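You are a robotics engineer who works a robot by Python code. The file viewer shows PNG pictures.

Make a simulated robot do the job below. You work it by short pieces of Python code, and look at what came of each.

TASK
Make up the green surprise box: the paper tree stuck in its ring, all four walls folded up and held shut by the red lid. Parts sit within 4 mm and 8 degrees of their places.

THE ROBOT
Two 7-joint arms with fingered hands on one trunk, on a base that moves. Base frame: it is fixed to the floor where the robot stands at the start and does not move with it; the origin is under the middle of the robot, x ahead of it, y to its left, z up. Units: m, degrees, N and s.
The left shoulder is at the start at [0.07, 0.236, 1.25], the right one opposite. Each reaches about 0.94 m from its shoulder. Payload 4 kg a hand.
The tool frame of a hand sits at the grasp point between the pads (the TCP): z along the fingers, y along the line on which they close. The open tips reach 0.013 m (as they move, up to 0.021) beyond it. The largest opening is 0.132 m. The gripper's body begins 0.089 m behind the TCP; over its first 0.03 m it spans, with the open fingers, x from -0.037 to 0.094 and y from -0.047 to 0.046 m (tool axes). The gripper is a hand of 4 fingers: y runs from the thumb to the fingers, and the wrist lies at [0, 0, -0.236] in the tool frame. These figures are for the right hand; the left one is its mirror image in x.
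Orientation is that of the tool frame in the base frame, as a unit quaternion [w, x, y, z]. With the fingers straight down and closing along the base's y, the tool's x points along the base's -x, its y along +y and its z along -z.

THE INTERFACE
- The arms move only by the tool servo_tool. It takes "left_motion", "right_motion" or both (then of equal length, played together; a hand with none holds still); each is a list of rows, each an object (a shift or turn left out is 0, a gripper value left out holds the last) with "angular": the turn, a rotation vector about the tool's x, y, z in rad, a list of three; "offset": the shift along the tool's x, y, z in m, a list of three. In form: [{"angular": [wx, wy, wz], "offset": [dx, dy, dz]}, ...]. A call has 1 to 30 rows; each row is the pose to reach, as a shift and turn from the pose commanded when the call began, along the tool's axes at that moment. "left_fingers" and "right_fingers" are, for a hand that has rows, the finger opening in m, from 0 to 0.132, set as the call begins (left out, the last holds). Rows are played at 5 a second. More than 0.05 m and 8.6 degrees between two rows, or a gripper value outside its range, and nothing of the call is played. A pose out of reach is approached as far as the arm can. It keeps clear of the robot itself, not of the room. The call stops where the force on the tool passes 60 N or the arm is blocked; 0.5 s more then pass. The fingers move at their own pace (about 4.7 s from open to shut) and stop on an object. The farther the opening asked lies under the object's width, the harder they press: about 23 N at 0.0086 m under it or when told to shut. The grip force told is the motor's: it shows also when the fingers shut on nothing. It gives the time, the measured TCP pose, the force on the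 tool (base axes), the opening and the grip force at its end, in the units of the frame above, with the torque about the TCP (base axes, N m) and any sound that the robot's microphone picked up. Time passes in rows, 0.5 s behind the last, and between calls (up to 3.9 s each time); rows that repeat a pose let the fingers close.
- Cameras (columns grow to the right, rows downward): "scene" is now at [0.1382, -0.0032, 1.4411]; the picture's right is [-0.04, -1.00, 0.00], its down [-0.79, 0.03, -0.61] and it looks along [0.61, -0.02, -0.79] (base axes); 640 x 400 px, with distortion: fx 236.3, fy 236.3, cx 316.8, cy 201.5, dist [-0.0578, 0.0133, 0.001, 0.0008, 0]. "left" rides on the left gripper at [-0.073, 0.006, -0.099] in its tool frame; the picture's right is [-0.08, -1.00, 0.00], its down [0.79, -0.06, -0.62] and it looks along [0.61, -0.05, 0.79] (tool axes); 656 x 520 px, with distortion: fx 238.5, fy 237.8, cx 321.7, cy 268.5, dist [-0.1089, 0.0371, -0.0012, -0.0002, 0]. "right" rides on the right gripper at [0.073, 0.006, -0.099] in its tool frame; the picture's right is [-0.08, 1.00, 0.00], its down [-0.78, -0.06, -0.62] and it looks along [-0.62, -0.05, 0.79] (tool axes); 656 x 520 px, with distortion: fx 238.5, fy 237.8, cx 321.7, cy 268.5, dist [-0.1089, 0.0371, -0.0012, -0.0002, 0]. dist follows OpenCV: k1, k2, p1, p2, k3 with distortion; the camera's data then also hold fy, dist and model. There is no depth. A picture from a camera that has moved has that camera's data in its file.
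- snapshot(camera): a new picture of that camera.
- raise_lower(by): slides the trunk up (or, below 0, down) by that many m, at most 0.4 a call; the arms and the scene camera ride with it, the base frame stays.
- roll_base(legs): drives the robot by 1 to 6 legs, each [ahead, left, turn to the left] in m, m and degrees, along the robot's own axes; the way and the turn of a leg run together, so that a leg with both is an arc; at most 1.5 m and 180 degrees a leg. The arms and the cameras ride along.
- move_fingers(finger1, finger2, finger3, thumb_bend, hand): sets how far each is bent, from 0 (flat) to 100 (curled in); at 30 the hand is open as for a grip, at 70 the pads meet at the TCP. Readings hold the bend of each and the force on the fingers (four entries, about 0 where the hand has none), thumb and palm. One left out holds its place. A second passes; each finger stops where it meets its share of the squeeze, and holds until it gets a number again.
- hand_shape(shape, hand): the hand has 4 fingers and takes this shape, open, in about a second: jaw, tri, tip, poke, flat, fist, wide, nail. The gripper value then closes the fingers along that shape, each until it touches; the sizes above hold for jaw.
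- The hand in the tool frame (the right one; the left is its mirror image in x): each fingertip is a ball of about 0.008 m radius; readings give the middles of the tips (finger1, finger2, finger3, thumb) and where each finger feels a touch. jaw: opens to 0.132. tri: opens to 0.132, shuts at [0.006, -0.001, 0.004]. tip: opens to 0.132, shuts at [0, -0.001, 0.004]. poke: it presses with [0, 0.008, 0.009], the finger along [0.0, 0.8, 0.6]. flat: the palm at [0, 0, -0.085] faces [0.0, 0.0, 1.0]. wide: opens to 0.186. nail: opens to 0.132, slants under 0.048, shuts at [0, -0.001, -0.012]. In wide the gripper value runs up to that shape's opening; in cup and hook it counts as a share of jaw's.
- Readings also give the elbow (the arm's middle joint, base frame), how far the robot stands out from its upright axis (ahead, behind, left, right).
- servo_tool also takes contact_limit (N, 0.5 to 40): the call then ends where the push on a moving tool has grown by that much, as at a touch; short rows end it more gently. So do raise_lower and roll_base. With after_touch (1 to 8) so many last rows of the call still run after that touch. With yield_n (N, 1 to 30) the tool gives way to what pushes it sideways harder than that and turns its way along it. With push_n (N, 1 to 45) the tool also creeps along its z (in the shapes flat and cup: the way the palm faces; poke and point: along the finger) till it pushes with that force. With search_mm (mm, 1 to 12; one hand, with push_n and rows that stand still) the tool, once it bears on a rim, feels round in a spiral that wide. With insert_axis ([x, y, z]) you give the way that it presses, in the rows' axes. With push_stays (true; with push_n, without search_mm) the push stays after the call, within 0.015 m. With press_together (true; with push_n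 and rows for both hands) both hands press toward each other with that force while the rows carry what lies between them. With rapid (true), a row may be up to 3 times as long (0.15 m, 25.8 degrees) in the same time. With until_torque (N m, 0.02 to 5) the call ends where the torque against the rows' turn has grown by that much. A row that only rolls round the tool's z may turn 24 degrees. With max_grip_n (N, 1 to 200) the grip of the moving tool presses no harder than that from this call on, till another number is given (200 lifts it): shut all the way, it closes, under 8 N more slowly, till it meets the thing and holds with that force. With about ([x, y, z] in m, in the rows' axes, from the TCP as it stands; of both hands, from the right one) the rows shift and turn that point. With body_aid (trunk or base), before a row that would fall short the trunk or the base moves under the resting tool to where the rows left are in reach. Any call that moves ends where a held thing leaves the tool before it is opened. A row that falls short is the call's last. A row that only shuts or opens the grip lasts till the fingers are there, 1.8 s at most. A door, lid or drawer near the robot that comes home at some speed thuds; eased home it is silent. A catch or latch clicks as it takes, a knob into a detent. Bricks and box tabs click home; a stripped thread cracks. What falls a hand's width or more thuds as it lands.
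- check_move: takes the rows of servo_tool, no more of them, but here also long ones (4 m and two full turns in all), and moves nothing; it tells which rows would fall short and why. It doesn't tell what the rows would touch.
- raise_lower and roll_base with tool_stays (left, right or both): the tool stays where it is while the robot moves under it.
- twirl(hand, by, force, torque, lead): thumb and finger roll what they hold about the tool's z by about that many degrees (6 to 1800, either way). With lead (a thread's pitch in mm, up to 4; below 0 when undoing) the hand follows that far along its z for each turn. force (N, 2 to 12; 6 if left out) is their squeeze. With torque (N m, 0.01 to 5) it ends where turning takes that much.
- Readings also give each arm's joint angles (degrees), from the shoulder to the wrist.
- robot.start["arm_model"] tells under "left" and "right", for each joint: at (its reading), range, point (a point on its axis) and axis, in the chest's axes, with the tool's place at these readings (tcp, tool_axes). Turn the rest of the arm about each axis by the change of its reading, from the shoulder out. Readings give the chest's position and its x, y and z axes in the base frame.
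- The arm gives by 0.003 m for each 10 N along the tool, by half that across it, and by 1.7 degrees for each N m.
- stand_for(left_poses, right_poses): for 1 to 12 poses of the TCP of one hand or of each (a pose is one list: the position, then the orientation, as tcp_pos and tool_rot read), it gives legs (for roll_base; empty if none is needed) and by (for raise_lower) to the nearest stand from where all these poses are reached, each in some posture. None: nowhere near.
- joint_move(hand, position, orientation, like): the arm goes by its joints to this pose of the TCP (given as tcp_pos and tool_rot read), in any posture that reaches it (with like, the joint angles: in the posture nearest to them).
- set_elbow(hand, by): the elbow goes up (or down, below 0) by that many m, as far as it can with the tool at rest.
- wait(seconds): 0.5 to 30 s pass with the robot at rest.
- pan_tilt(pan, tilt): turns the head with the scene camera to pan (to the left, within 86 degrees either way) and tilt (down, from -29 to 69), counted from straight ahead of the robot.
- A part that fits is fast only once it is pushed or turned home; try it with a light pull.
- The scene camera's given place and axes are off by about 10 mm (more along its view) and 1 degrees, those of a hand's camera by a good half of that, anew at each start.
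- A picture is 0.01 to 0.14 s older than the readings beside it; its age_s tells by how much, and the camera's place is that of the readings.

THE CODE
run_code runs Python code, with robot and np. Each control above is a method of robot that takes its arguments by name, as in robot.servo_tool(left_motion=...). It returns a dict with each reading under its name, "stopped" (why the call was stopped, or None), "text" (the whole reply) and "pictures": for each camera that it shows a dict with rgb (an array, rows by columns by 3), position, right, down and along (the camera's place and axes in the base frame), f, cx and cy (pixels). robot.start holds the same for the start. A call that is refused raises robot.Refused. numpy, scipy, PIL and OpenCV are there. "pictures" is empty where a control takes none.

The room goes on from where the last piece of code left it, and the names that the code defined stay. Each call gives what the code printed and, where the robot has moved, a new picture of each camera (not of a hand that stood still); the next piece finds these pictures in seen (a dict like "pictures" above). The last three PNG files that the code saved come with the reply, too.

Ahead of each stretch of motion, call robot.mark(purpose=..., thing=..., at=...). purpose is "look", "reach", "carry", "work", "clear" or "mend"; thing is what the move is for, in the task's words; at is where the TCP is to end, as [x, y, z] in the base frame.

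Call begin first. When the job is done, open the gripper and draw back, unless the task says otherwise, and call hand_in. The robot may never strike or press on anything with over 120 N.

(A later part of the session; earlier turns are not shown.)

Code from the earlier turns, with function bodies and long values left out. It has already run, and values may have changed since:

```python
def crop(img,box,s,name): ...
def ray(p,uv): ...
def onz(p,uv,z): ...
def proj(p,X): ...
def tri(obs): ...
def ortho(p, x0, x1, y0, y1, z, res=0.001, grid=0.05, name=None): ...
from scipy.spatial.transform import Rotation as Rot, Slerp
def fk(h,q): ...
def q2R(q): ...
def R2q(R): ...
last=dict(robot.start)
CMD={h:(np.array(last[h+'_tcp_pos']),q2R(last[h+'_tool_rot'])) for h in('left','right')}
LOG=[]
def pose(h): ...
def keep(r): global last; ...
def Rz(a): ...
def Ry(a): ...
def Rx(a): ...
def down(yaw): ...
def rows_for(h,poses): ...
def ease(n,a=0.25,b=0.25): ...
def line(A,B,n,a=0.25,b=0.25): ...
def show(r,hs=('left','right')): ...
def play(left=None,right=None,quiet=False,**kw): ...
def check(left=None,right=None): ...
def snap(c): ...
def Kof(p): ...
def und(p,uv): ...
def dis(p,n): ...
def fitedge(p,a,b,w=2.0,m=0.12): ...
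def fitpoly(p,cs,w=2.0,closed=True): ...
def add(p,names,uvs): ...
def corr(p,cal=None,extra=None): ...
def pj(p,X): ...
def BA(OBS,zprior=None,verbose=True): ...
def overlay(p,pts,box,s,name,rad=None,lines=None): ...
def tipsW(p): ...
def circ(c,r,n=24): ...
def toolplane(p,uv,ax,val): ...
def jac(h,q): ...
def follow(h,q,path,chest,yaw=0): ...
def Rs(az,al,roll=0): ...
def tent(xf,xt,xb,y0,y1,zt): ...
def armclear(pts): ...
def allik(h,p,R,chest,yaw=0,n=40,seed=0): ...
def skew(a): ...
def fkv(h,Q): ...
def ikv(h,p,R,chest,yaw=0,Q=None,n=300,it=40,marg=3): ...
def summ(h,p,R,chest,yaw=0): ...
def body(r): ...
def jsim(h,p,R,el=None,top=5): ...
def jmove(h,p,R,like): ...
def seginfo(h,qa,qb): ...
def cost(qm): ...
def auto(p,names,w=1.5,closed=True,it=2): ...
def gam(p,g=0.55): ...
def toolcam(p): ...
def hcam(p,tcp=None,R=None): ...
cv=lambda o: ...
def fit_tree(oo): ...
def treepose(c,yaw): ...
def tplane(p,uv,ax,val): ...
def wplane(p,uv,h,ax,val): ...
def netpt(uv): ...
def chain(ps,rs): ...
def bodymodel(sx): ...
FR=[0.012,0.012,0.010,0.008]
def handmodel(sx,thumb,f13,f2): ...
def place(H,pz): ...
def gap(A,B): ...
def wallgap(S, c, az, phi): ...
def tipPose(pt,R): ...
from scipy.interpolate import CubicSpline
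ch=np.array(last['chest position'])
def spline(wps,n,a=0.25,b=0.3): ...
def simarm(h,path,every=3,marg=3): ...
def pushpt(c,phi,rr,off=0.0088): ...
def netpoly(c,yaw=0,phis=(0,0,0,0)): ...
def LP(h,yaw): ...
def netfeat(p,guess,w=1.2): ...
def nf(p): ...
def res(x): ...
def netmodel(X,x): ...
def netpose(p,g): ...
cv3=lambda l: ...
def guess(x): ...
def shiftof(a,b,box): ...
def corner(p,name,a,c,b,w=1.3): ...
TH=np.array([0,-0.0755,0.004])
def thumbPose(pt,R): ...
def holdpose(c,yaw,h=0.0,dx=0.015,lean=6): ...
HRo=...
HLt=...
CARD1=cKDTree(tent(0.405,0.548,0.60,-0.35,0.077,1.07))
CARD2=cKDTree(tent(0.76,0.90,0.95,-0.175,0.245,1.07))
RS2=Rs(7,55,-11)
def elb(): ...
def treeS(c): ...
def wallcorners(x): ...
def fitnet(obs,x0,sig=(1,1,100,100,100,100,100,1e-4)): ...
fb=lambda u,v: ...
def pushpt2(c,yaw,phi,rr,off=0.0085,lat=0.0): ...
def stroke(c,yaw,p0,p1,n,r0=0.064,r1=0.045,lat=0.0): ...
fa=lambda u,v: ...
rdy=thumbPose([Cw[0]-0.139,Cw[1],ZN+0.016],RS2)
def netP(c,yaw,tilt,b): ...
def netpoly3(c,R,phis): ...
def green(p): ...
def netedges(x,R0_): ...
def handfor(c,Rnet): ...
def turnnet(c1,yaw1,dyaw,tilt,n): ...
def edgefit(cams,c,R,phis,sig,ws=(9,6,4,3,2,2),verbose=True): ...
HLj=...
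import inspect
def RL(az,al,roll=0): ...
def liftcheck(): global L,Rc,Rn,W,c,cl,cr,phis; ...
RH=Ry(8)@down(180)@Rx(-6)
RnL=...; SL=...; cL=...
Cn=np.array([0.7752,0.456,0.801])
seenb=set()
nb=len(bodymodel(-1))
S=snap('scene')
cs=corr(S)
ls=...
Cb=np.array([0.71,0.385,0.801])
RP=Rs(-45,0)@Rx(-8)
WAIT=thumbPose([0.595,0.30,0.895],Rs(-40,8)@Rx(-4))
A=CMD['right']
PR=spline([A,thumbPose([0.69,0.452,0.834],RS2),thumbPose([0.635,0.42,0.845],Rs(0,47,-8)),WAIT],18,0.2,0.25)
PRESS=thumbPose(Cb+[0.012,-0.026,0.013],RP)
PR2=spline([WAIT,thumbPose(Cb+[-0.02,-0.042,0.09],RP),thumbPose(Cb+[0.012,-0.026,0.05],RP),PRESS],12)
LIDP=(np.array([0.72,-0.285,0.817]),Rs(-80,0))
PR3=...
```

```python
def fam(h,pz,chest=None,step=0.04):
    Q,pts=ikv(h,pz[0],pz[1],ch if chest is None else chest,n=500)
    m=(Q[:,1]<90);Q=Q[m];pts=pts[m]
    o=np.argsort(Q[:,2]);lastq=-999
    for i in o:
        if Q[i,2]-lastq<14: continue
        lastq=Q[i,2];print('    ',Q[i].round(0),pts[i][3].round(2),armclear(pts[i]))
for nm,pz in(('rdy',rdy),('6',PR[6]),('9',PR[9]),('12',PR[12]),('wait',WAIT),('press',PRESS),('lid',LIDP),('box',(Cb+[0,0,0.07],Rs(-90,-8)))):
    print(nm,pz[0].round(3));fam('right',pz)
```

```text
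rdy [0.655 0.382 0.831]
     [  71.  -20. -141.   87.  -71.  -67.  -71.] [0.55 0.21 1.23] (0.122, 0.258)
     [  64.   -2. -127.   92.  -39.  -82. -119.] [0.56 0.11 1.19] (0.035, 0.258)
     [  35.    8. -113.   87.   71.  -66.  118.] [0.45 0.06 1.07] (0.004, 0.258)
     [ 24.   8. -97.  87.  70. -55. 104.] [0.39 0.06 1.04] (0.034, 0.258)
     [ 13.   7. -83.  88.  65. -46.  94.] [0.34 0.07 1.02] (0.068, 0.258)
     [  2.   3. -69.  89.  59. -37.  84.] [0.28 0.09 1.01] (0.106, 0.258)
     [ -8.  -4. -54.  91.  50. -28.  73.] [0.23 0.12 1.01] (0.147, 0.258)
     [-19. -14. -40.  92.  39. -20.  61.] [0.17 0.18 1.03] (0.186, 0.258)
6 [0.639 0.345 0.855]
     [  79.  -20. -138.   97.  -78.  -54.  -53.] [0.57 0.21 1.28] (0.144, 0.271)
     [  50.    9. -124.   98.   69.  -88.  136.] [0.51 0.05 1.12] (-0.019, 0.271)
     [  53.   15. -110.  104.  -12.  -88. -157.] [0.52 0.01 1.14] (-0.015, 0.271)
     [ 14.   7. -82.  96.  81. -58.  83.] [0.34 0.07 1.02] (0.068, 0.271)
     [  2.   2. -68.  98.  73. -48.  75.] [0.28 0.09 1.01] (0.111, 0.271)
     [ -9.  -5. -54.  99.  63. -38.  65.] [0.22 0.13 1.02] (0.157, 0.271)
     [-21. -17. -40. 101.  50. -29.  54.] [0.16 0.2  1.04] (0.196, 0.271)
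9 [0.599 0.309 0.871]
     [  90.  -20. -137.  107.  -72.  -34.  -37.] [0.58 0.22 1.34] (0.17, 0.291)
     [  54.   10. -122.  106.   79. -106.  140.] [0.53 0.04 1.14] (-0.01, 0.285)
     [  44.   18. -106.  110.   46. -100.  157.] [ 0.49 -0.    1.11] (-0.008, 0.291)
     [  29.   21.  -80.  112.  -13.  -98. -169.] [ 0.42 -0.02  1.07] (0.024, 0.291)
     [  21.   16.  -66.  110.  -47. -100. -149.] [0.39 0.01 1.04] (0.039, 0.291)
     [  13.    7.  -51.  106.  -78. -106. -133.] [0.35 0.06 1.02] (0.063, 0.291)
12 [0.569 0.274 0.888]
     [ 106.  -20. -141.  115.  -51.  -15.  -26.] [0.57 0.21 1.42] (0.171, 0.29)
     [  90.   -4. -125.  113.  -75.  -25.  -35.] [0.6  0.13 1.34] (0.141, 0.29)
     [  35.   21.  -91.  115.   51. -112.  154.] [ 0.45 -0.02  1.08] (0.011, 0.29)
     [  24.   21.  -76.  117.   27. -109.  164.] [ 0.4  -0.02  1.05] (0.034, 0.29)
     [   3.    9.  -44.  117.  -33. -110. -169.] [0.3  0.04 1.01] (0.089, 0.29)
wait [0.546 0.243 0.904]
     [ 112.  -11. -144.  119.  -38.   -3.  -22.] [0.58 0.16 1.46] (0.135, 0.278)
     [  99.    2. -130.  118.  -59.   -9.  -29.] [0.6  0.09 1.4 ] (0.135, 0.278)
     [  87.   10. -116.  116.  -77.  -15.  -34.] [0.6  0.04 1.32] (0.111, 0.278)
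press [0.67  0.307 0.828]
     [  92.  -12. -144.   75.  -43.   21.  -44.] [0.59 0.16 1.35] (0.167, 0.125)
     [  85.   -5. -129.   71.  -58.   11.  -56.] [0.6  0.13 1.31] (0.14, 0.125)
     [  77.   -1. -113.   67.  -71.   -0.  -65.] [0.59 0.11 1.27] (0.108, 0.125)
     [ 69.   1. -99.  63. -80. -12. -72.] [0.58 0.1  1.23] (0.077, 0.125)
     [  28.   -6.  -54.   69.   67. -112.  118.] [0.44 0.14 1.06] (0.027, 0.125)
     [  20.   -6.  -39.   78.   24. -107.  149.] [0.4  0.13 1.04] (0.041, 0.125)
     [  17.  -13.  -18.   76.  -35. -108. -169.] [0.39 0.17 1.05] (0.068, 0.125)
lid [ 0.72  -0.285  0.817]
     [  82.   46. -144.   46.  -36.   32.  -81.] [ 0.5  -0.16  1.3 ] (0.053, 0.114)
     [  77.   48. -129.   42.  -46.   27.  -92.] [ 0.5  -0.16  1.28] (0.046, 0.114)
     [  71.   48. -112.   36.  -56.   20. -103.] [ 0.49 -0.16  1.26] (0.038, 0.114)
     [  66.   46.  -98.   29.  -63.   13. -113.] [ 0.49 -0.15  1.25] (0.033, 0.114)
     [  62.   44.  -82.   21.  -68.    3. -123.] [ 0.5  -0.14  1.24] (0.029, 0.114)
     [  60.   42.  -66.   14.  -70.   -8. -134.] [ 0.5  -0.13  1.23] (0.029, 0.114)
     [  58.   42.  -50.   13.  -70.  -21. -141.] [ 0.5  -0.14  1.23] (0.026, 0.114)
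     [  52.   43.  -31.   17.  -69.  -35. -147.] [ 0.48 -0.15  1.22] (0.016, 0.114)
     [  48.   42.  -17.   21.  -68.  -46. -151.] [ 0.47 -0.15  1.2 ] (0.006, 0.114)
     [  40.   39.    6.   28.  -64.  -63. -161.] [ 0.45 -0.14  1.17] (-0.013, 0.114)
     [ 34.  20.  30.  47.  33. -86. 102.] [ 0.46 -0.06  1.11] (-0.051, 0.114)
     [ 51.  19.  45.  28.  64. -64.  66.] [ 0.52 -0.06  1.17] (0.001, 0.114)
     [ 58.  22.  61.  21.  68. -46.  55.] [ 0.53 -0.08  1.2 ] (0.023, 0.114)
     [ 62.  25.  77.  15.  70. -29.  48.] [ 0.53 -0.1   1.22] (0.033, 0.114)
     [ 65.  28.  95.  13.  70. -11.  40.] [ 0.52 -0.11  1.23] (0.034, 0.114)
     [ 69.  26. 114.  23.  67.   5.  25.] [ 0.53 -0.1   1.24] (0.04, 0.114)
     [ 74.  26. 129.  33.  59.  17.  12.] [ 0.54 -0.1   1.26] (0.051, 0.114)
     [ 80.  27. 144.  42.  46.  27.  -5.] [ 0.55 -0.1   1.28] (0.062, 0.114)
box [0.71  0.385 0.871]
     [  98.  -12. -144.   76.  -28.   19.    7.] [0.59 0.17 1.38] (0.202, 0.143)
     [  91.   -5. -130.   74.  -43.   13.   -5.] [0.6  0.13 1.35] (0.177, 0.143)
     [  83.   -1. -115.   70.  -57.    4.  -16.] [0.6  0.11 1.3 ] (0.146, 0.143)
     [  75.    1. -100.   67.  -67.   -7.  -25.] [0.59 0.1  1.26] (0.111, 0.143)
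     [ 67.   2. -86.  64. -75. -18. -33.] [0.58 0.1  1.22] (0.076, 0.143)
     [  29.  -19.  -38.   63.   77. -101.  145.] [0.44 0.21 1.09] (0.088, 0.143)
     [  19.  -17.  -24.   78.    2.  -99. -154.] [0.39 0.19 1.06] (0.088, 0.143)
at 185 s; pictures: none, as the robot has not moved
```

```python
def ikq3(h,pz,q3,q0=None):
    Q,pts=ikv(h,pz[0],pz[1],ch,n=800);m=(Q[:,1]<90)&(Q[:,0]>35);Q=Q[m]
    cst=np.abs(Q[:,2]-q3)+(0 if q0 is None else 0.05*np.abs(Q-q0).sum(1));return Q[cst.argmin()]
def jpath(h,wps,q3s,n,a=0.2,b=0.25,q0=None,start=None):
    qs=[np.array(last[h+'_joint angles'] if q0 is None else q0,float)]
    for w,q3 in zip(wps,q3s): qs.append(ikq3(h,w,q3,qs[-1]))
    qs=np.array(qs);wps=[CMD[h] if start is None else start]+list(wps)
    t,Rr,_,_=fkv(h,qs);ep=np.array([w[0] for w in wps])-(t+ch);er=Rot.from_matrix(np.array([w[1] for w in wps])@Rr.transpose(0,2,1)).as_rotvec()
    Rq=Rot.from_matrix(Rr);d=np.linalg.norm(np.diff(t,axis=0),axis=1)+0.2*(Rq[1:]*Rq[:-1].inv()).magnitude();u=np.r_[0,np.cumsum(d)]/d.sum()
    X=CubicSpline(u,np.c_[qs,ep,er],bc_type='natural')(ease(n,a,b));t,Rr,pts,_=fkv(h,X[:,:7])
    return [(t[i]+ch+X[i,7:10],Rot.from_rotvec(X[i,10:]).as_matrix()@Rr[i]) for i in range(n)],X[:,:7]
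def steps(h,P):
    P=[CMD[h]]+list(P);return round(max(np.linalg.norm(a[0]-b[0]) for a,b in zip(P,P[1:])),4),round(max(np.degrees(Rot.from_matrix(a[1].T@b[1]).magnitude()) for a,b in zip(P,P[1:])),1)
WAIT=thumbPose([0.61,0.285,0.93],Rs(-45,0)@Rx(-4))
PR,Qp=jpath('right',[thumbPose([0.682,0.448,0.838],Rs(3,51,-11)),WAIT],[-132,-132],20)
print(steps('right',PR))
for i,s in enumerate(PR):
    H=place(HRo,s);print(i,(s[0]+s[1]@TH).round(3),Qp[i].round(0),'near',wallgap(H,Cn,180,50).min().round(3),'right',wallgap(H,Cn,-90,56).min().round(3),'zmin',(H[:,2]-H[:,3]).min().round(3),'ymin',H[:,1].min().round(3),'L',gap(H,SL).round(3))
simarm('right',PR,every=2);check(right=PR)
```

```text
(np.float64(0.0232), np.float64(8.1))
0 [0.742 0.456 0.844] [  77.   -6. -131.   85.  -41.  -64. -111.] near 0.012 right 0.048 zmin 0.836 ymin 0.306 L 0.028
1 [0.73  0.455 0.841] [  76.   -7. -131.   86.  -45.  -64. -106.] near 0.002 right 0.047 zmin 0.833 ymin 0.306 L 0.035
2 [0.711 0.454 0.837] [  76.   -9. -131.   86.  -53.  -64.  -98.] near -0.01 right 0.05 zmin 0.829 ymin 0.304 L 0.048
3 [0.69  0.45  0.837] [  75.  -12. -132.   87.  -62.  -64.  -87.] near 0.005 right 0.058 zmin 0.829 ymin 0.3 L 0.061
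4 [0.673 0.444 0.841] [  75.  -14. -132.   89.  -71.  -62.  -76.] near 0.014 right 0.071 zmin 0.833 ymin 0.293 L 0.077
5 [0.665 0.434 0.848] [  75.  -15. -132.   90.  -77.  -60.  -67.] near 0.017 right 0.076 zmin 0.84 ymin 0.283 L 0.083
6 [0.662 0.421 0.855] [  76.  -16. -132.   92.  -82.  -57.  -59.] near 0.018 right 0.075 zmin 0.846 ymin 0.27 L 0.083
7 [0.663 0.404 0.861] [  78.  -15. -132.   94.  -85.  -54.  -52.] near 0.021 right 0.07 zmin 0.851 ymin 0.254 L 0.085
8 [0.667 0.383 0.867] [  80.  -14. -132.   96.  -86.  -50.  -47.] near 0.034 right 0.064 zmin 0.854 ymin 0.235 L 0.091
9 [0.671 0.36  0.871] [  82.  -13. -132.   99.  -85.  -45.  -42.] near 0.054 right 0.061 zmin 0.857 ymin 0.212 L 0.095
10 [0.674 0.336 0.874] [  85.  -11. -132.  101.  -83.  -40.  -39.] near 0.077 right 0.067 zmin 0.86 ymin 0.189 L 0.105
11 [0.675 0.313 0.877] [  88.   -8. -132.  104.  -80.  -34.  -37.] near 0.1 right 0.081 zmin 0.863 ymin 0.169 L 0.12
12 [0.672 0.294 0.88 ] [  91.   -6. -132.  107.  -76.  -28.  -35.] near 0.12 right 0.098 zmin 0.867 ymin 0.153 L 0.136
13 [0.664 0.279 0.885] [  94.   -2. -132.  110.  -71.  -22.  -34.] near 0.136 right 0.114 zmin 0.873 ymin 0.143 L 0.152
14 [0.653 0.272 0.892] [  98.    1. -132.  113.  -66.  -16.  -33.] near 0.147 right 0.129 zmin 0.883 ymin 0.141 L 0.166
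15 [0.64  0.272 0.902] [ 101.    4. -132.  115.  -60.  -10.  -33.] near 0.153 right 0.14 zmin 0.894 ymin 0.145 L 0.176
16 [0.628 0.276 0.912] [ 104.    7. -132.  117.  -56.   -5.  -33.] near 0.156 right 0.148 zmin 0.904 ymin 0.151 L 0.178
17 [0.618 0.28  0.921] [ 106.    9. -132.  119.  -53.   -2.  -33.] near 0.159 right 0.155 zmin 0.913 ymin 0.158 L 0.179
18 [0.612 0.284 0.928] [ 107.   10. -132.  120.  -51.    0.  -33.] near 0.162 right 0.16 zmin 0.92 ymin 0.162 L 0.179
19 [0.61  0.285 0.93 ] [ 107.   10. -132.  120.  -50.    1.  -33.] near 0.162 right 0.162 zmin 0.922 ymin 0.163 L 0.179
0 [0.756 0.383 0.858] [  76.   -6. -131.   85.  -40.  -64. -113.] [0.59 0.13 1.26] (0.093, 0.189) arm-arm 0.22
2 [0.723 0.381 0.851] [  72.   -4. -126.   87.  -46.  -68. -111.] [0.58 0.12 1.23] (0.076, 0.212) arm-arm 0.25
4 [0.682 0.37  0.854] [  63.    1. -114.   91.  -60.  -78. -107.] [0.56 0.1  1.19] (0.033, 0.245) arm-arm 0.27
6 [0.663 0.346 0.866] [  49.    7.  -95.   95.  -74.  -89. -107.] [0.52 0.06 1.13] (-0.018, 0.26) arm-arm 0.28
8 [0.656 0.309 0.876] [  33.   11.  -73.   99.  -78. -100. -117.] [0.45 0.04 1.07] (0.001, 0.258) arm-arm 0.3
10 [0.65  0.265 0.882] [  20.   12.  -54.  104.  -73. -106. -130.] [0.39 0.03 1.04] (0.03, 0.25) arm-arm 0.3
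12 [0.634 0.228 0.887] [   8.    7.  -35.  109.  -65. -111. -145.] [0.33 0.05 1.02] (0.061, 0.243) arm-arm 0.3
14 no ik
15 no ik
16 no ik
17 no ik
18 no ik
19 no ik
every row is in reach
right fingertips at the last pose, as now bent (base frame): [[0.521, 0.164, 0.941], [0.504, 0.18, 0.941], [0.488, 0.196, 0.941], [0.61, 0.286, 0.931]]
at 185 s; pictures: scene
```

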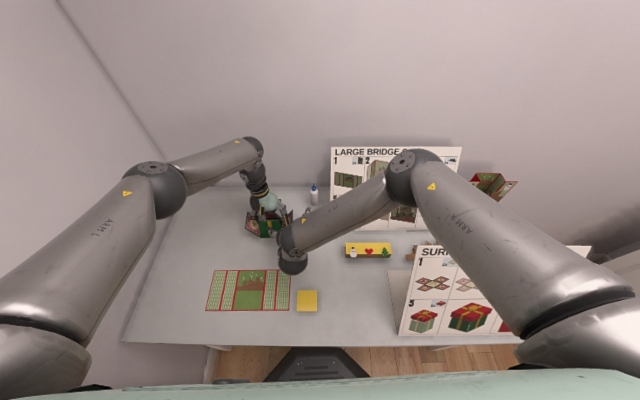

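```python
def simq(h,path,q=None,chest=None):
    q=np.array(last[h+'_joint angles'] if q is None else q,float);out=[]
    for p,R in path:
        Q,pts=ikv(h,p,R,ch if chest is None else chest,Q=q,it=12)
        if not len(Q): return out
        q=Q[0];out.append((q,pts[0]))
    return out
for via,wt in (((0.685,0.452,0.838,15,52,-11),(0.62,0.29,0.95)),((0.685,0.452,0.838,20,48,-5),(0.62,0.29,0.95)),((0.685,0.452,0.838,25,45,5),(0.62,0.29,0.95)),((0.685,0.452,0.838,30,45,15),(0.62,0.29,0.95))):
    WAIT=thumbPose(wt,Rx(8)@Rs(-45,0))
    PR,Qp=jpath('right',[thumbPose(via[:3],Rs(*via[3:])),WAIT],[-132,-132],20)
    o=simq('right',PR);print(via,steps('right',PR),len(o),min(armclear(p)[0] for q,p in o),o[-1][0].round(0),'q5',Qp[:,4].min().round(0))
    Hs=[place(HRo,s) for s in PR]
    print('  near',[float(wallgap(H,Cn,180,50).min().round(3)) for H in Hs[:10]],'right',min(wallgap(H,Cn,-90,56).min() for H in Hs).round(3),'zmin',min((H[:,2]-H[:,3]).min() for H in Hs).round(3),'card2',min((CARD2.query(H[:,:3])[0]-H[:,3]).min() for H in Hs).round(3),'L',min(gap(H,SL) for H in Hs).round(3))
```

```text
(0.685, 0.452, 0.838, 15, 52, -11) (np.float64(0.027), np.float64(11.3)) 20 0.086 [ 106.   22. -131.  124.  -45.   -6.  -41.] q5 -44.0
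  near [0.012, 0.003, -0.01, 0.007, 0.022, 0.035, 0.048, 0.062, 0.075, 0.087] right 0.046 zmin 0.83 card2 0.057 L 0.028
(0.685, 0.452, 0.838, 20, 48, -5) (np.float64(0.0286), np.float64(11.3)) 20 0.078 [ 107.   21. -132.  124.  -44.   -6.  -40.] q5 -44.0
  near [0.013, 0.004, -0.009, 0.003, 0.013, 0.023, 0.039, 0.057, 0.076, 0.084] right 0.041 zmin 0.822 card2 0.056 L 0.027
(0.685, 0.452, 0.838, 25, 45, 5) (np.float64(0.0285), np.float64(10.2)) 20 0.069 [ 107.   20. -133.  124.  -43.   -6.  -40.] q5 -44.0
  near [0.013, 0.005, -0.006, -0.003, 0.007, 0.011, 0.024, 0.042, 0.061, 0.078] right 0.042 zmin 0.804 card2 0.055 L 0.027
(0.685, 0.452, 0.838, 30, 45, 15) (np.float64(0.0314), np.float64(10.1)) 20 0.05 [ 108.   20. -133.  124.  -42.   -6.  -40.] q5 -44.0
  near [0.013, 0.004, -0.008, -0.003, 0.005, 0.006, 0.009, 0.027, 0.048, 0.067] right 0.039 zmin 0.787 card2 0.054 L 0.026
at 185 s; pictures: none, as the robot has not moved
```

```python
WAIT=thumbPose((0.62,0.29,0.95),Rx(8)@Rs(-45,0))
V=thumbPose((0.672,0.45,0.84),Rs(15,52,-11))
PR,Qp=jpath('right',[V,WAIT],[-132,-132],28,0.15,0.15)
o=simq('right',PR);print(steps('right',PR),len(o),[armclear(p)[0] for q,p in o][::3])
def blockgap(H):
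    lo=np.array([0.62,0.05,0.8]);hi=np.array([0.70,0.21,0.843]);return (np.linalg.norm(H[:,:3]-np.clip(H[:,:3],lo,hi),axis=1)-H[:,3]).min()
def room(H): return dict(desk=float(((H[:,2]-H[:,3]).min()-0.8).round(3)),block=float(blockgap(H).round(3)),c1=float((CARD1.query(H[:,:3])[0]-H[:,3]).min().round(3)),c2=float((CARD2.query(H[:,:3])[0]-H[:,3]).min().round(3)))
rm=[room(place(HRo,s)) for s in PR];mn={k:min(r[k] for r in rm) for k in rm[0]};print(mn)
for i in range(0,28,3): print(i,(PR[i][0]+PR[i][1]@TH).round(3))
if len(o)==28 and min(armclear(p)[0] for q,p in o)>0.06 and min(mn.values())>0.02:
    robot.mark(purpose='clear',thing='fourth wall of the box',at=WAIT[0].round(3).tolist())
    play(right=PR[:9]);elb();print(o[8][0].round(0))
    L=snap('left');cl=hcam(L)
    cL,RnL,phL,WL=edgefit([cl],cL,RnL,[58,49,56,51],[0.004,0.004,0.002]+[1,1,4]+[2,2,2,8]);pm,Rm=pose('left');print(pm,CMD['left'][0],cL-pm,Rot.from_matrix(RnL).as_euler('ZYX',degrees=True))
```

```text
(np.float64(0.0188), np.float64(8.0)) 28 [0.095, 0.094, 0.092, 0.092, 0.092, 0.085, 0.083, 0.091, 0.093, 0.089]
{'desk': 0.031, 'block': 0.047, 'c1': 0.081, 'c2': 0.057}
0 [0.743 0.456 0.845]
3 [0.704 0.454 0.839]
6 [0.651 0.446 0.844]
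9 [0.618 0.44  0.861]
12 [0.599 0.435 0.884]
15 [0.591 0.428 0.908]
18 [0.593 0.409 0.926]
21 [0.604 0.372 0.938]
24 [0.616 0.316 0.946]
27 [0.62 0.29 0.95]
t 187.3 stopped: None
right pos [0.6552, 0.3742, 0.8632] rot [-0.057, 0.89, 0.208, 0.401] F [0.0, 0.3, 0.2] T [-0.01, -0.01, -0.03] open 0.1322 grip 0.1
   ff [0.0, 0.0, 0.0, 0.0, 0.0, 0.0] tips [[0.023, 0.0741, 0.0051], [-0.0001, 0.0748, 0.0051], [-0.0227, 0.0742, 0.0057], [0.0003, -0.0758, 0.0045]] q [83.5, -2.9, -138.2, 106.0, -31.6, -65.5, -111.7] elbow [0.5966, 0.1154, 1.2937]
  > left_still pressing with: 5
  > left_touch: [-, -, -, [0.0056, -0.0348, 0.0143]]
  > right joints allow a turn about the tool's z of: [360.0, -80.0]
right arm clear of cards (0.091, 0.249)
[  83.   -4. -139.  106.  -30.  -65. -111.]
c [0.7762 0.4555 0.8012] drot [0.  0.1 0. ] phis [59.  47.2 55.8 49. ] n [23 33 24 22] med px 0.16
[0.7885 0.4564 0.8188] [0.79   0.4562 0.8204] [-0.0123 -0.0009 -0.0176] [90.7752 -0.0331  0.0011]
at 187 s; pictures: scene, right
```

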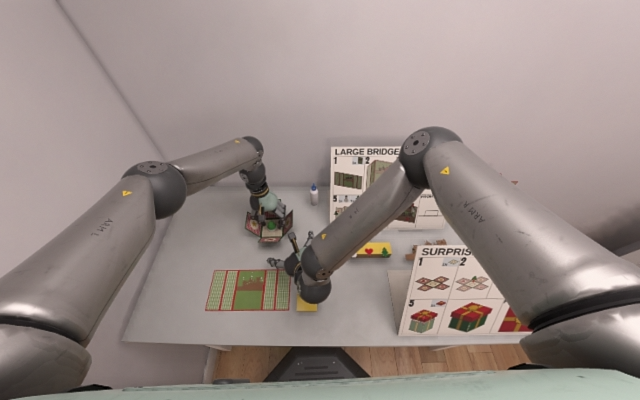

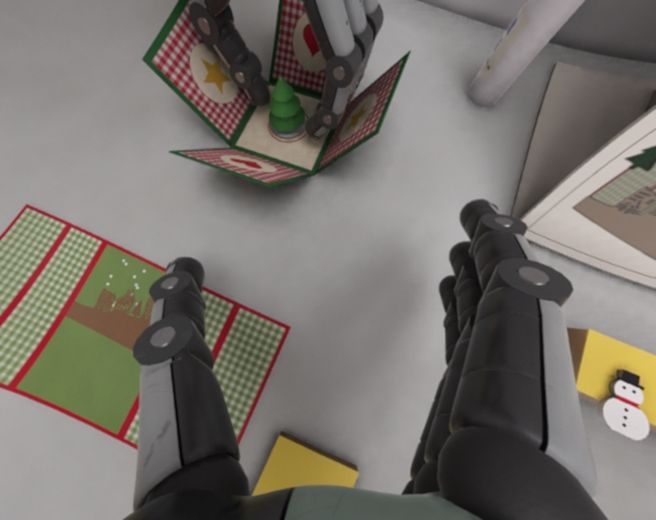

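```python
CMD['left']=(np.array([0.7892,0.4563,0.8178]),RH)
Rg=down(180.7)@Rx(-3);G=(np.array([0.7769,0.4553,0.8019])-Rg@np.array([-0.0012,0.0015,0.0202]),Rg)
robot.mark(purpose='reach',thing='paper tree (handle of the box)',at=G[0].round(3).tolist())
A=CMD['left'];B=(A[0]+[0,0,0.0045],RH)
play(left=[B]+line(B,G,3),right=PR[9:13],quiet=True);elb();print(last['right_joint angles'],o[12][0].round(0))
L=snap('left');cl=hcam(L)
cL,RnL,phL,WL=edgefit([cl],cL,RnL,phL,[0.004,0.004,0.002]+[1,1,4]+[2,2,2,2])
pm,Rm=pose('left');print(pm,G[0],Rm.T@(cL-pm),last['left_finger forces'],last['left_fingertips'])
o2=simq('right',PR[13:]);print(len(o2),[armclear(p)[0] for q,p in o2][::3])
```

```text
right arm clear of cards (0.083, 0.264)
[87.5, 3.9, -139.3, 114.5, -18.6, -59.5, -114.5] [  89.    0. -142.  114.  -19.  -59. -109.]
c [0.7762 0.4553 0.8019] drot [ 0.1 -0.4  0.1] phis [58.9 47.1 56.6 50.1] n [20 34 21 36] med px 0.22
[0.7768 0.4576 0.8217] [0.7781 0.4579 0.822 ] [-0.0006  0.0013  0.0199] [0.0, 0.0, 0.0, 0.1, 0.1, 0.0] [[-0.0225, 0.0306, 0.0058], [-0.0004, 0.0293, 0.0041], [0.0227, 0.0303, 0.0047], [-0.0004, -0.0326, 0.0042]]
15 [0.08, 0.074, 0.078, 0.09, 0.091]
at 189 s; pictures: scene, right, left
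```

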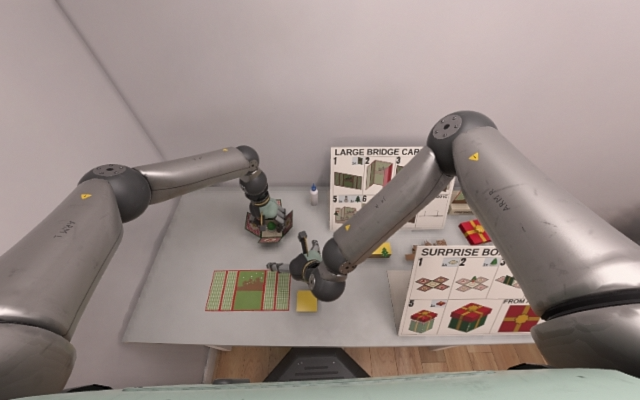

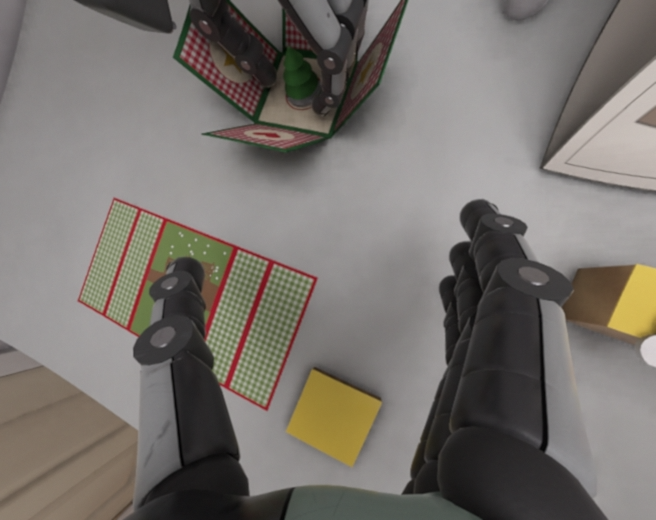

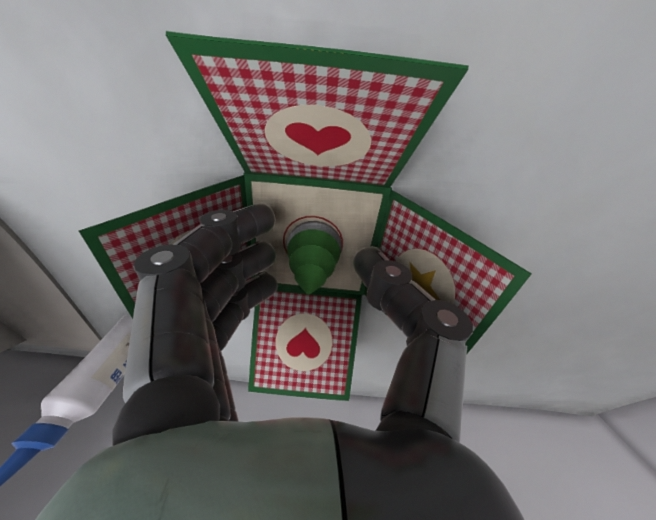

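```python
S5=snap('scene');overlay(corr(S5),[],np.array([400,200,570,345]),7,'a.png')
A=CMD['left'];G=(A[0]+[0,0,0.0005],A[1])
play(left=[G]*15,right=PR[13:],left_fingers=0.0,max_grip_n=5);elb()
if min(last['left_finger forces'][1],last['left_finger forces'][4])>1.2:
    robot.mark(purpose='carry',thing='green box (to where both hands reach it)',at=[0.71,0.385,0.822])
    A=CMD['left'];play(left=line(A,(A[0]+[0,0,0.008],A[1]),2),quiet=True)
    L=snap('left');cl=hcam(L)
    c,Rn,phis,W=edgefit([cl],cL+[0,0,0.007],RnL,phL,[0.004]*3+[4]*3+[1,1,1,1])
    pm,Rm=pose('left');print(Rm.T@(c-pm),Rot.from_matrix(Rn).as_euler('ZYX',degrees=True),pm-CMD['left'][0],last['left_bend'])
```

```text
t 192.5 stopped: None
left pos [0.777, 0.4577, 0.8214] rot [0.026, 1.0, 0.009, -0.002] F [0.2, -0.4, -0.1] T [-0.01, -0.01, 0.03] open 0.0128 grip 5.2
   ff [0.1, 3.5, 0.0, 0.0, 3.4, 0.0] tips [[-0.022, 0.0066, 0.0034], [0.0003, 0.0198, 0.0063], [0.0227, 0.0066, 0.0044], [-0.0005, -0.0183, 0.0042]] q [73.9, 19.9, -104.1, 62.7, -63.6, -2.5, 44.7] elbow [0.5755, 0.638, 1.2574]
right pos [0.5673, 0.2375, 0.9475] rot [-0.062, 0.922, -0.38, -0.029] F [-0.2, -0.1, -0.6] T [-0.03, -0.01, -0.01] open 0.1322 grip 0.1
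   ff [0.1, 0.1, 0.0, 0.0, 0.0, 0.0] tips [[0.023, 0.0741, 0.0051], [-0.0001, 0.0748, 0.0051], [-0.0227, 0.0742, 0.0057], [0.0003, -0.0758, 0.0045]] q [91.6, 30.0, -112.2, 123.5, -63.1, -10.3, -45.4] elbow [0.5701, -0.0718, 1.3559]
  > left_touch: [-, [0.0011, 0.0148, 0.0064], -, [0.0, -0.011, 0.0058]]
  > left joints allow a turn about the tool's z of: [240.0, -150.0]
  > right joints allow a turn about the tool's z of: [220.0, -130.0]
right arm clear of cards (0.09, 0.27)
c [0.778  0.4553 0.8103] drot [-0.5  0.2 -0.1] phis [59.2 47.7 56.1 49.9] n [24 25 23 36] med px 0.2
[-0.      0.0029  0.0213] [90.7551  0.3472 -0.248 ] [-0.0001  0.0014  0.0009] [71.0, 62.0, 71.0, 65.0]
at 193 s; pictures: scene, right, left, a.png
```

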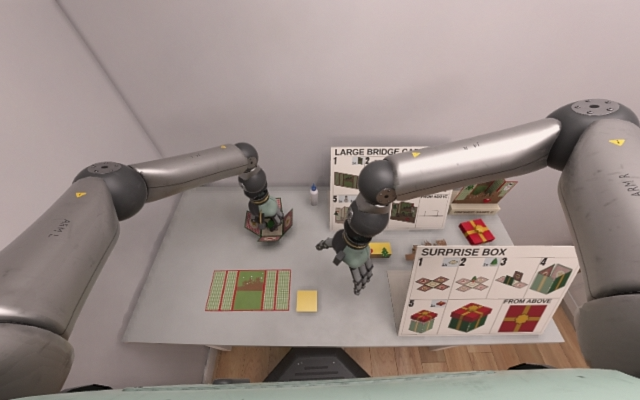

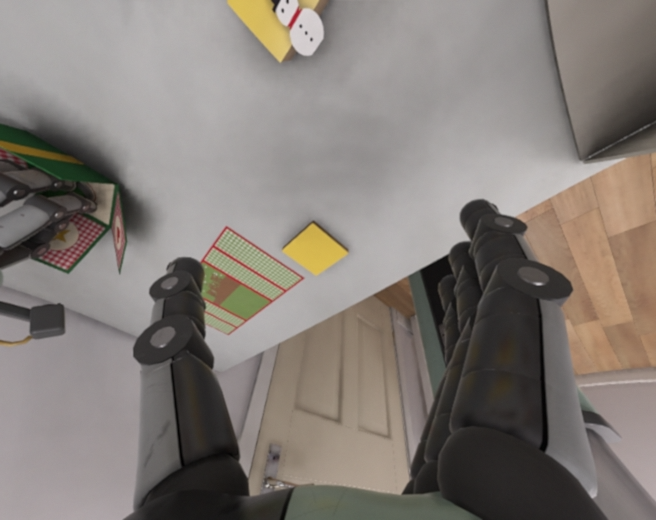

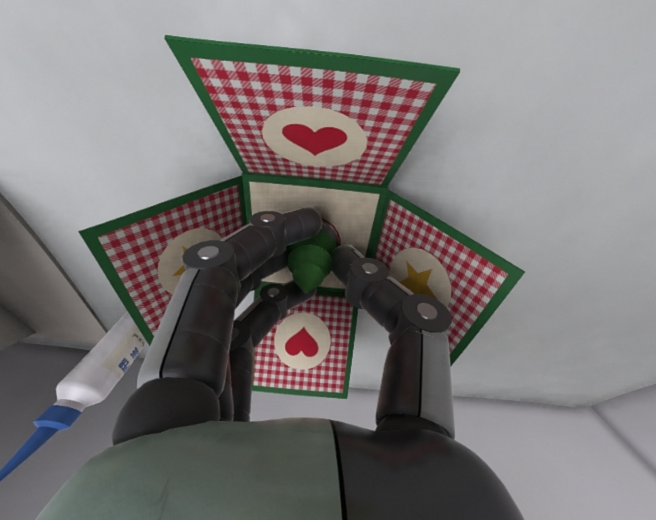

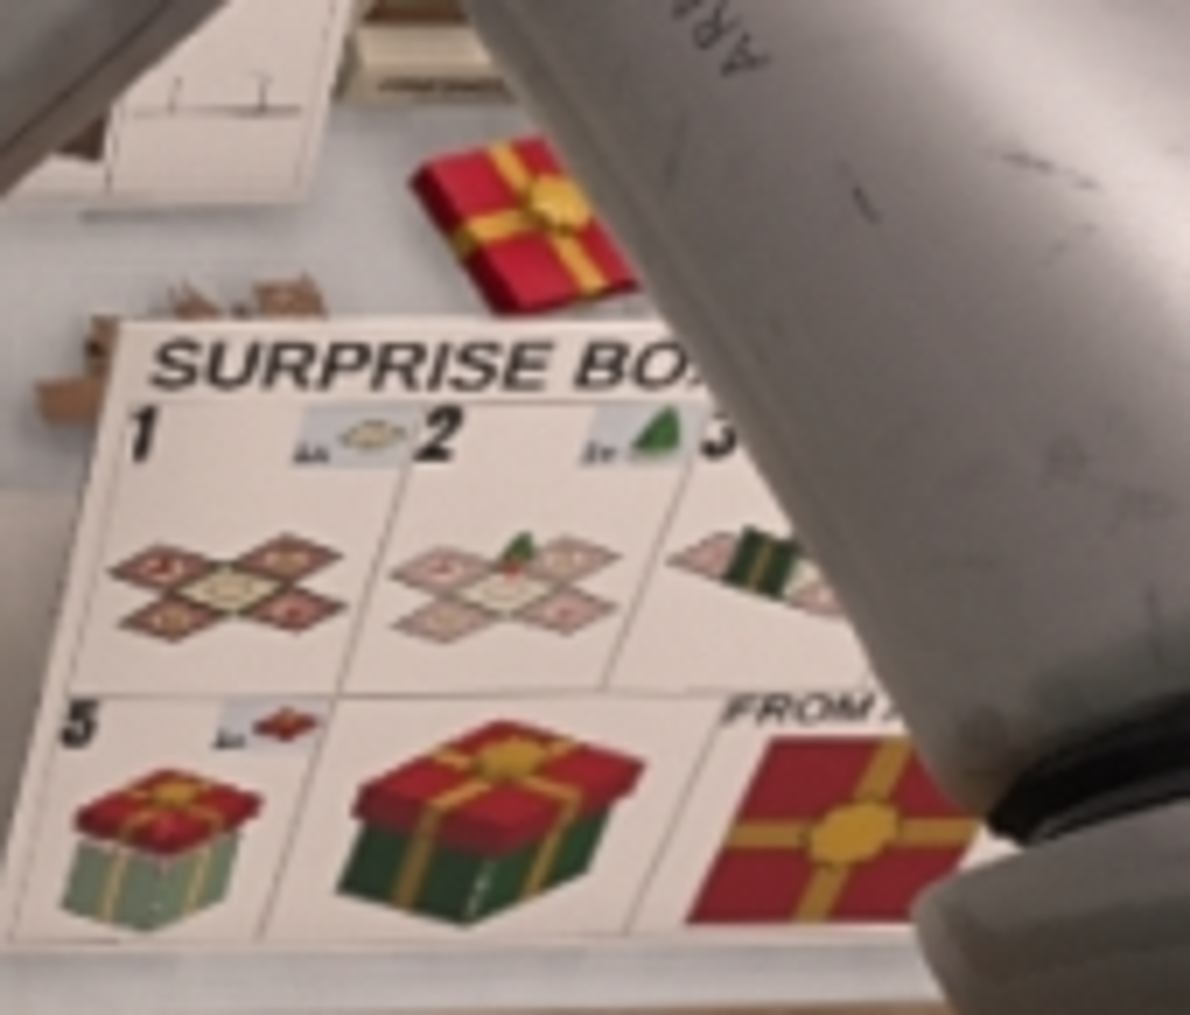

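```python
S6=snap('scene');overlay(corr(S6),[],np.array([395,200,585,345]),6,'a.png')
bN=np.array([0.0,0.0029,0.0213]);RN=CMD['left'][1].T@Rn
A=CMD['left'];c0=A[0]+A[1]@bN;e=Rot.from_matrix(Rz(90.75).T@Rn).as_rotvec()
P1=[]
for s in ease(15,0.15,0.3):
    u=min(1,s/0.97);cc=c0+(Cb+[0,0,0.0015]-c0)*[u,u,s**6]+[0,0,0.005*np.sin(np.pi*s)]
    P1.append(handfor(cc,Rz(90.75+89.25*u)@Rot.from_rotvec(e*(1-u)).as_matrix()))
print(steps('left',P1),[round(float((p+R@bN)[2]),4) for p,R in P1])
SR=place(HRo,CMD['right']);gm=min(gap(place(HLj,s),SR) for s in P1);print('hands',gm,room(place(HLj,P1[-1])))
simarm('left',P1,every=5)
t=robot.check_move(left_motion=rows_for('left',P1))['text'];print(t)
if gm>0.03 and 'every row' in t:
    play(left=P1)
    L=snap('left');Rc=snap('right');cl,cr=hcam(L),hcam(Rc)
    cL,RnL,phL,WL=edgefit([cl],Cb,Rz(180),phL,[0.004]*3+[2,2,4]+[1,1,1,1])
    c,Rn,phis,W=edgefit([cr],Cb,Rz(180),phL,[0.004]*3+[2,2,4]+[1,1,1,1])
```

```text
(np.float64(0.0093), np.float64(7.9)) [0.8097, 0.8106, 0.8118, 0.8129, 0.8137, 0.8142, 0.8143, 0.8139, 0.813, 0.8114, 0.8091, 0.8067, 0.8045, 0.803, 0.8025]
hands 0.05187259076441811 {'desk': 0.011, 'block': 0.11, 'c1': 0.237, 'c2': 0.104}
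0 [0.777 0.457 0.831] [  74.   20. -104.   63.  -64.   -3.   46.] [0.58 0.64 1.26] (0.386, 0.182) arm-arm 0.35
5 [0.746 0.427 0.835] [ 69.  22. -95.  72. -69. -14.  87.] [0.57 0.65 1.24] (0.342, 0.168) arm-arm 0.31
10 [0.715 0.395 0.83 ] [ 64.  20. -88.  76. -75. -24. 131.] [0.56 0.63 1.21] (0.294, 0.156) arm-arm 0.27
14 [0.706 0.385 0.824] [ 62.  18. -86.  76. -76. -26. 143.] [0.56 0.63 1.2 ] (0.279, 0.152) arm-arm 0.26
every row is in reach
left fingertips at the last pose, as now bent (base frame): [[0.712, 0.362, 0.819], [0.728, 0.385, 0.818], [0.711, 0.408, 0.818], [0.689, 0.384, 0.818]]
t 196.6 stopped: None
left pos [0.705, 0.384, 0.8236] rot [0.018, 0.706, 0.708, 0.014] F [0.3, -0.8, -0.3] T [0.0, 0.01, -0.02] open 0.0109 grip 4.5
   ff [0.0, 3.8, 0.1, 0.0, 3.6, 0.1] tips [[-0.0224, 0.0054, 0.0037], [-0.0001, 0.0212, 0.0064], [0.0232, 0.0051, 0.0054], [-0.0005, -0.0183, 0.0042]] q [63.9, 18.4, -89.8, 77.3, -74.1, -24.4, 145.6] elbow [0.559, 0.6286, 1.2071]
  > left_touch: [-, [0.0009, 0.0147, 0.0061], -, [0.0015, -0.0108, 0.0052]]
  > left joints allow a turn about the tool's z of: [340.0, -30.0]
c [0.7089 0.3839 0.8024] drot [ 0.2 -0.  -0.2] phis [59.1 47.9 56.2 49.6] n [24 24 23 36] med px 0.18
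c [0.71   0.3839 0.8019] drot [ 0.2 -0.7 -0.6] phis [57.9 47.8 56.1 58.3] n [10  3 11  8] med px 0.22
at 197 s; pictures: scene, left, a.png
```

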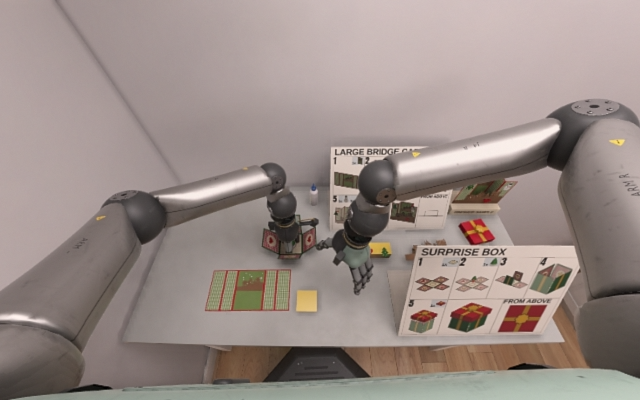

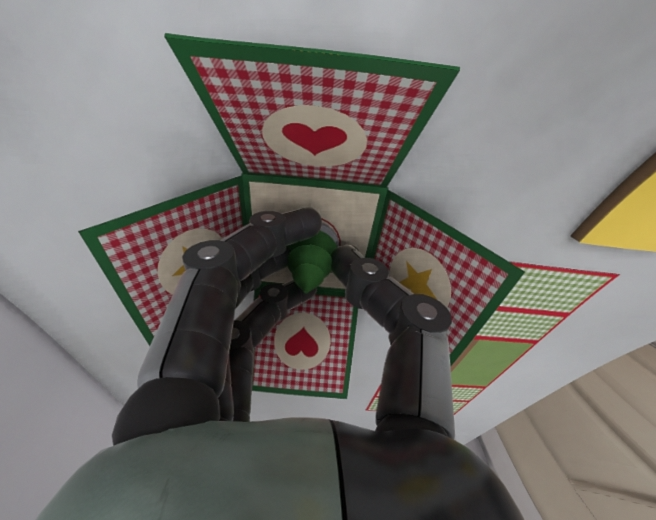

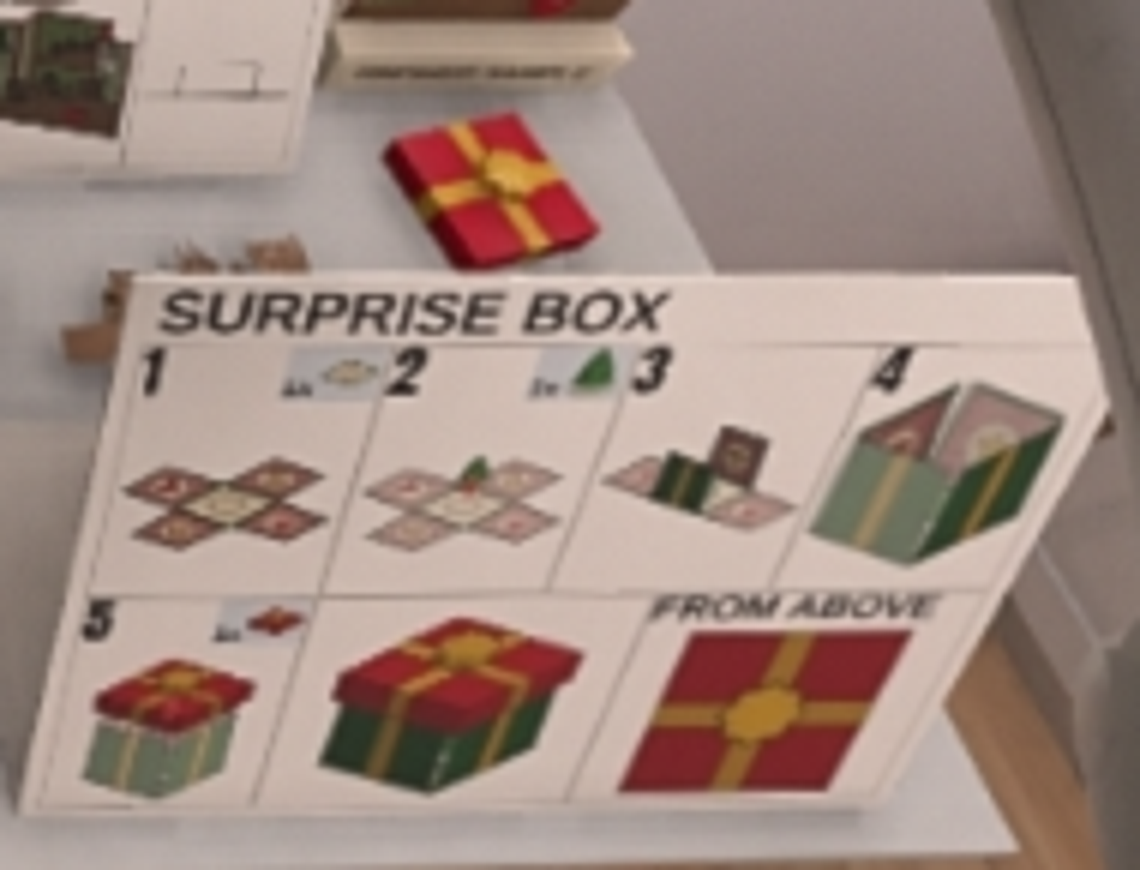

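```python
robot.mark(purpose='clear',thing='paper tree',at=[0.708,0.44,0.90])
r=keep(robot.move_fingers(finger1=56,finger2=56,thumb_bend=58,hand='left'));show(r,['left']);print(last['left_bend'])
```

```text
t 197.9 stopped: None
left pos [0.705, 0.3843, 0.8236] rot [0.016, 0.706, 0.707, 0.015] F [0.5, -0.6, -0.2] T [0.02, 0.02, 0.02] open 0.0277 grip 0.0
   ff [0.1, 0.0, 0.0, 0.1, 0.1, 0.0] tips [[-0.024, 0.0097, 0.0039], [-0.001, 0.0265, 0.0059], [0.0232, 0.0051, 0.0054], [-0.0004, -0.0253, 0.0036]] q [63.9, 18.4, -89.8, 77.3, -74.1, -24.4, 145.5] elbow [0.559, 0.6286, 1.2071]
  > left_mean force: [-0.05, 0.16, -0.19]
  > right_mean force: [-0.07, -0.02, -0.23]
[69.0, 59.0, 71.0, 61.0]
at 198 s; pictures: scene, left
```

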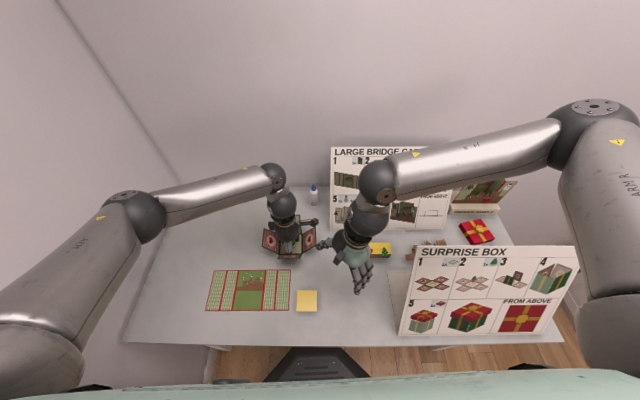

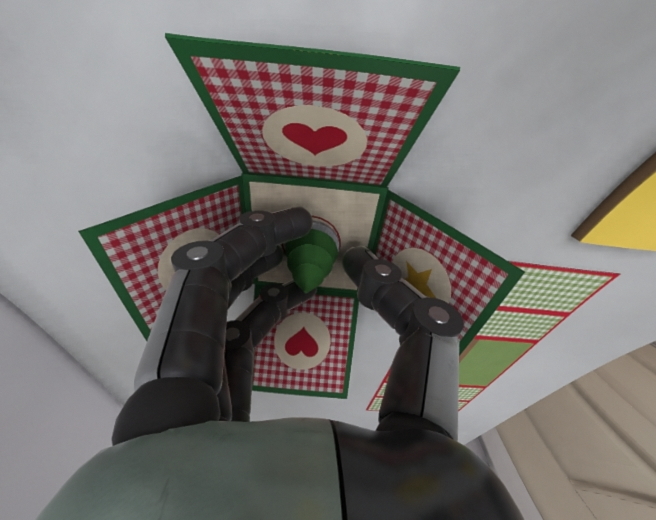

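```python
A=CMD['left'];B=(A[0]+[0.002,0.002,0.05],A[1])
play(left=[(A[0]+[0.002*s**3,0.002*s**3,0.05*s],A[1]) for s in ease(4,0.4,0.1)]);print(last['left_bend'])
```

```text
t 199.2 stopped: None
left pos [0.7076, 0.3855, 0.8734] rot [0.016, 0.706, 0.707, 0.015] F [0.0, -0.7, -0.6] T [-0.01, 0.03, -0.02] open 0.0383 grip 0.1
   ff [0.1, 0.1, 0.0, 0.1, 0.0, 0.0] tips [[-0.0221, 0.0172, 0.0045], [0.0003, 0.0309, 0.0052], [0.0232, 0.0051, 0.0054], [0.0003, -0.0312, 0.0037]] q [73.7, 19.8, -96.6, 84.7, -74.9, -16.6, 153.9] elbow [0.5781, 0.6366, 1.2588]
  > left joints allow a turn about the tool's z of: [350.0, -20.0]
[65.0, 56.0, 71.0, 58.0]
at 199 s; pictures: scene, left
```

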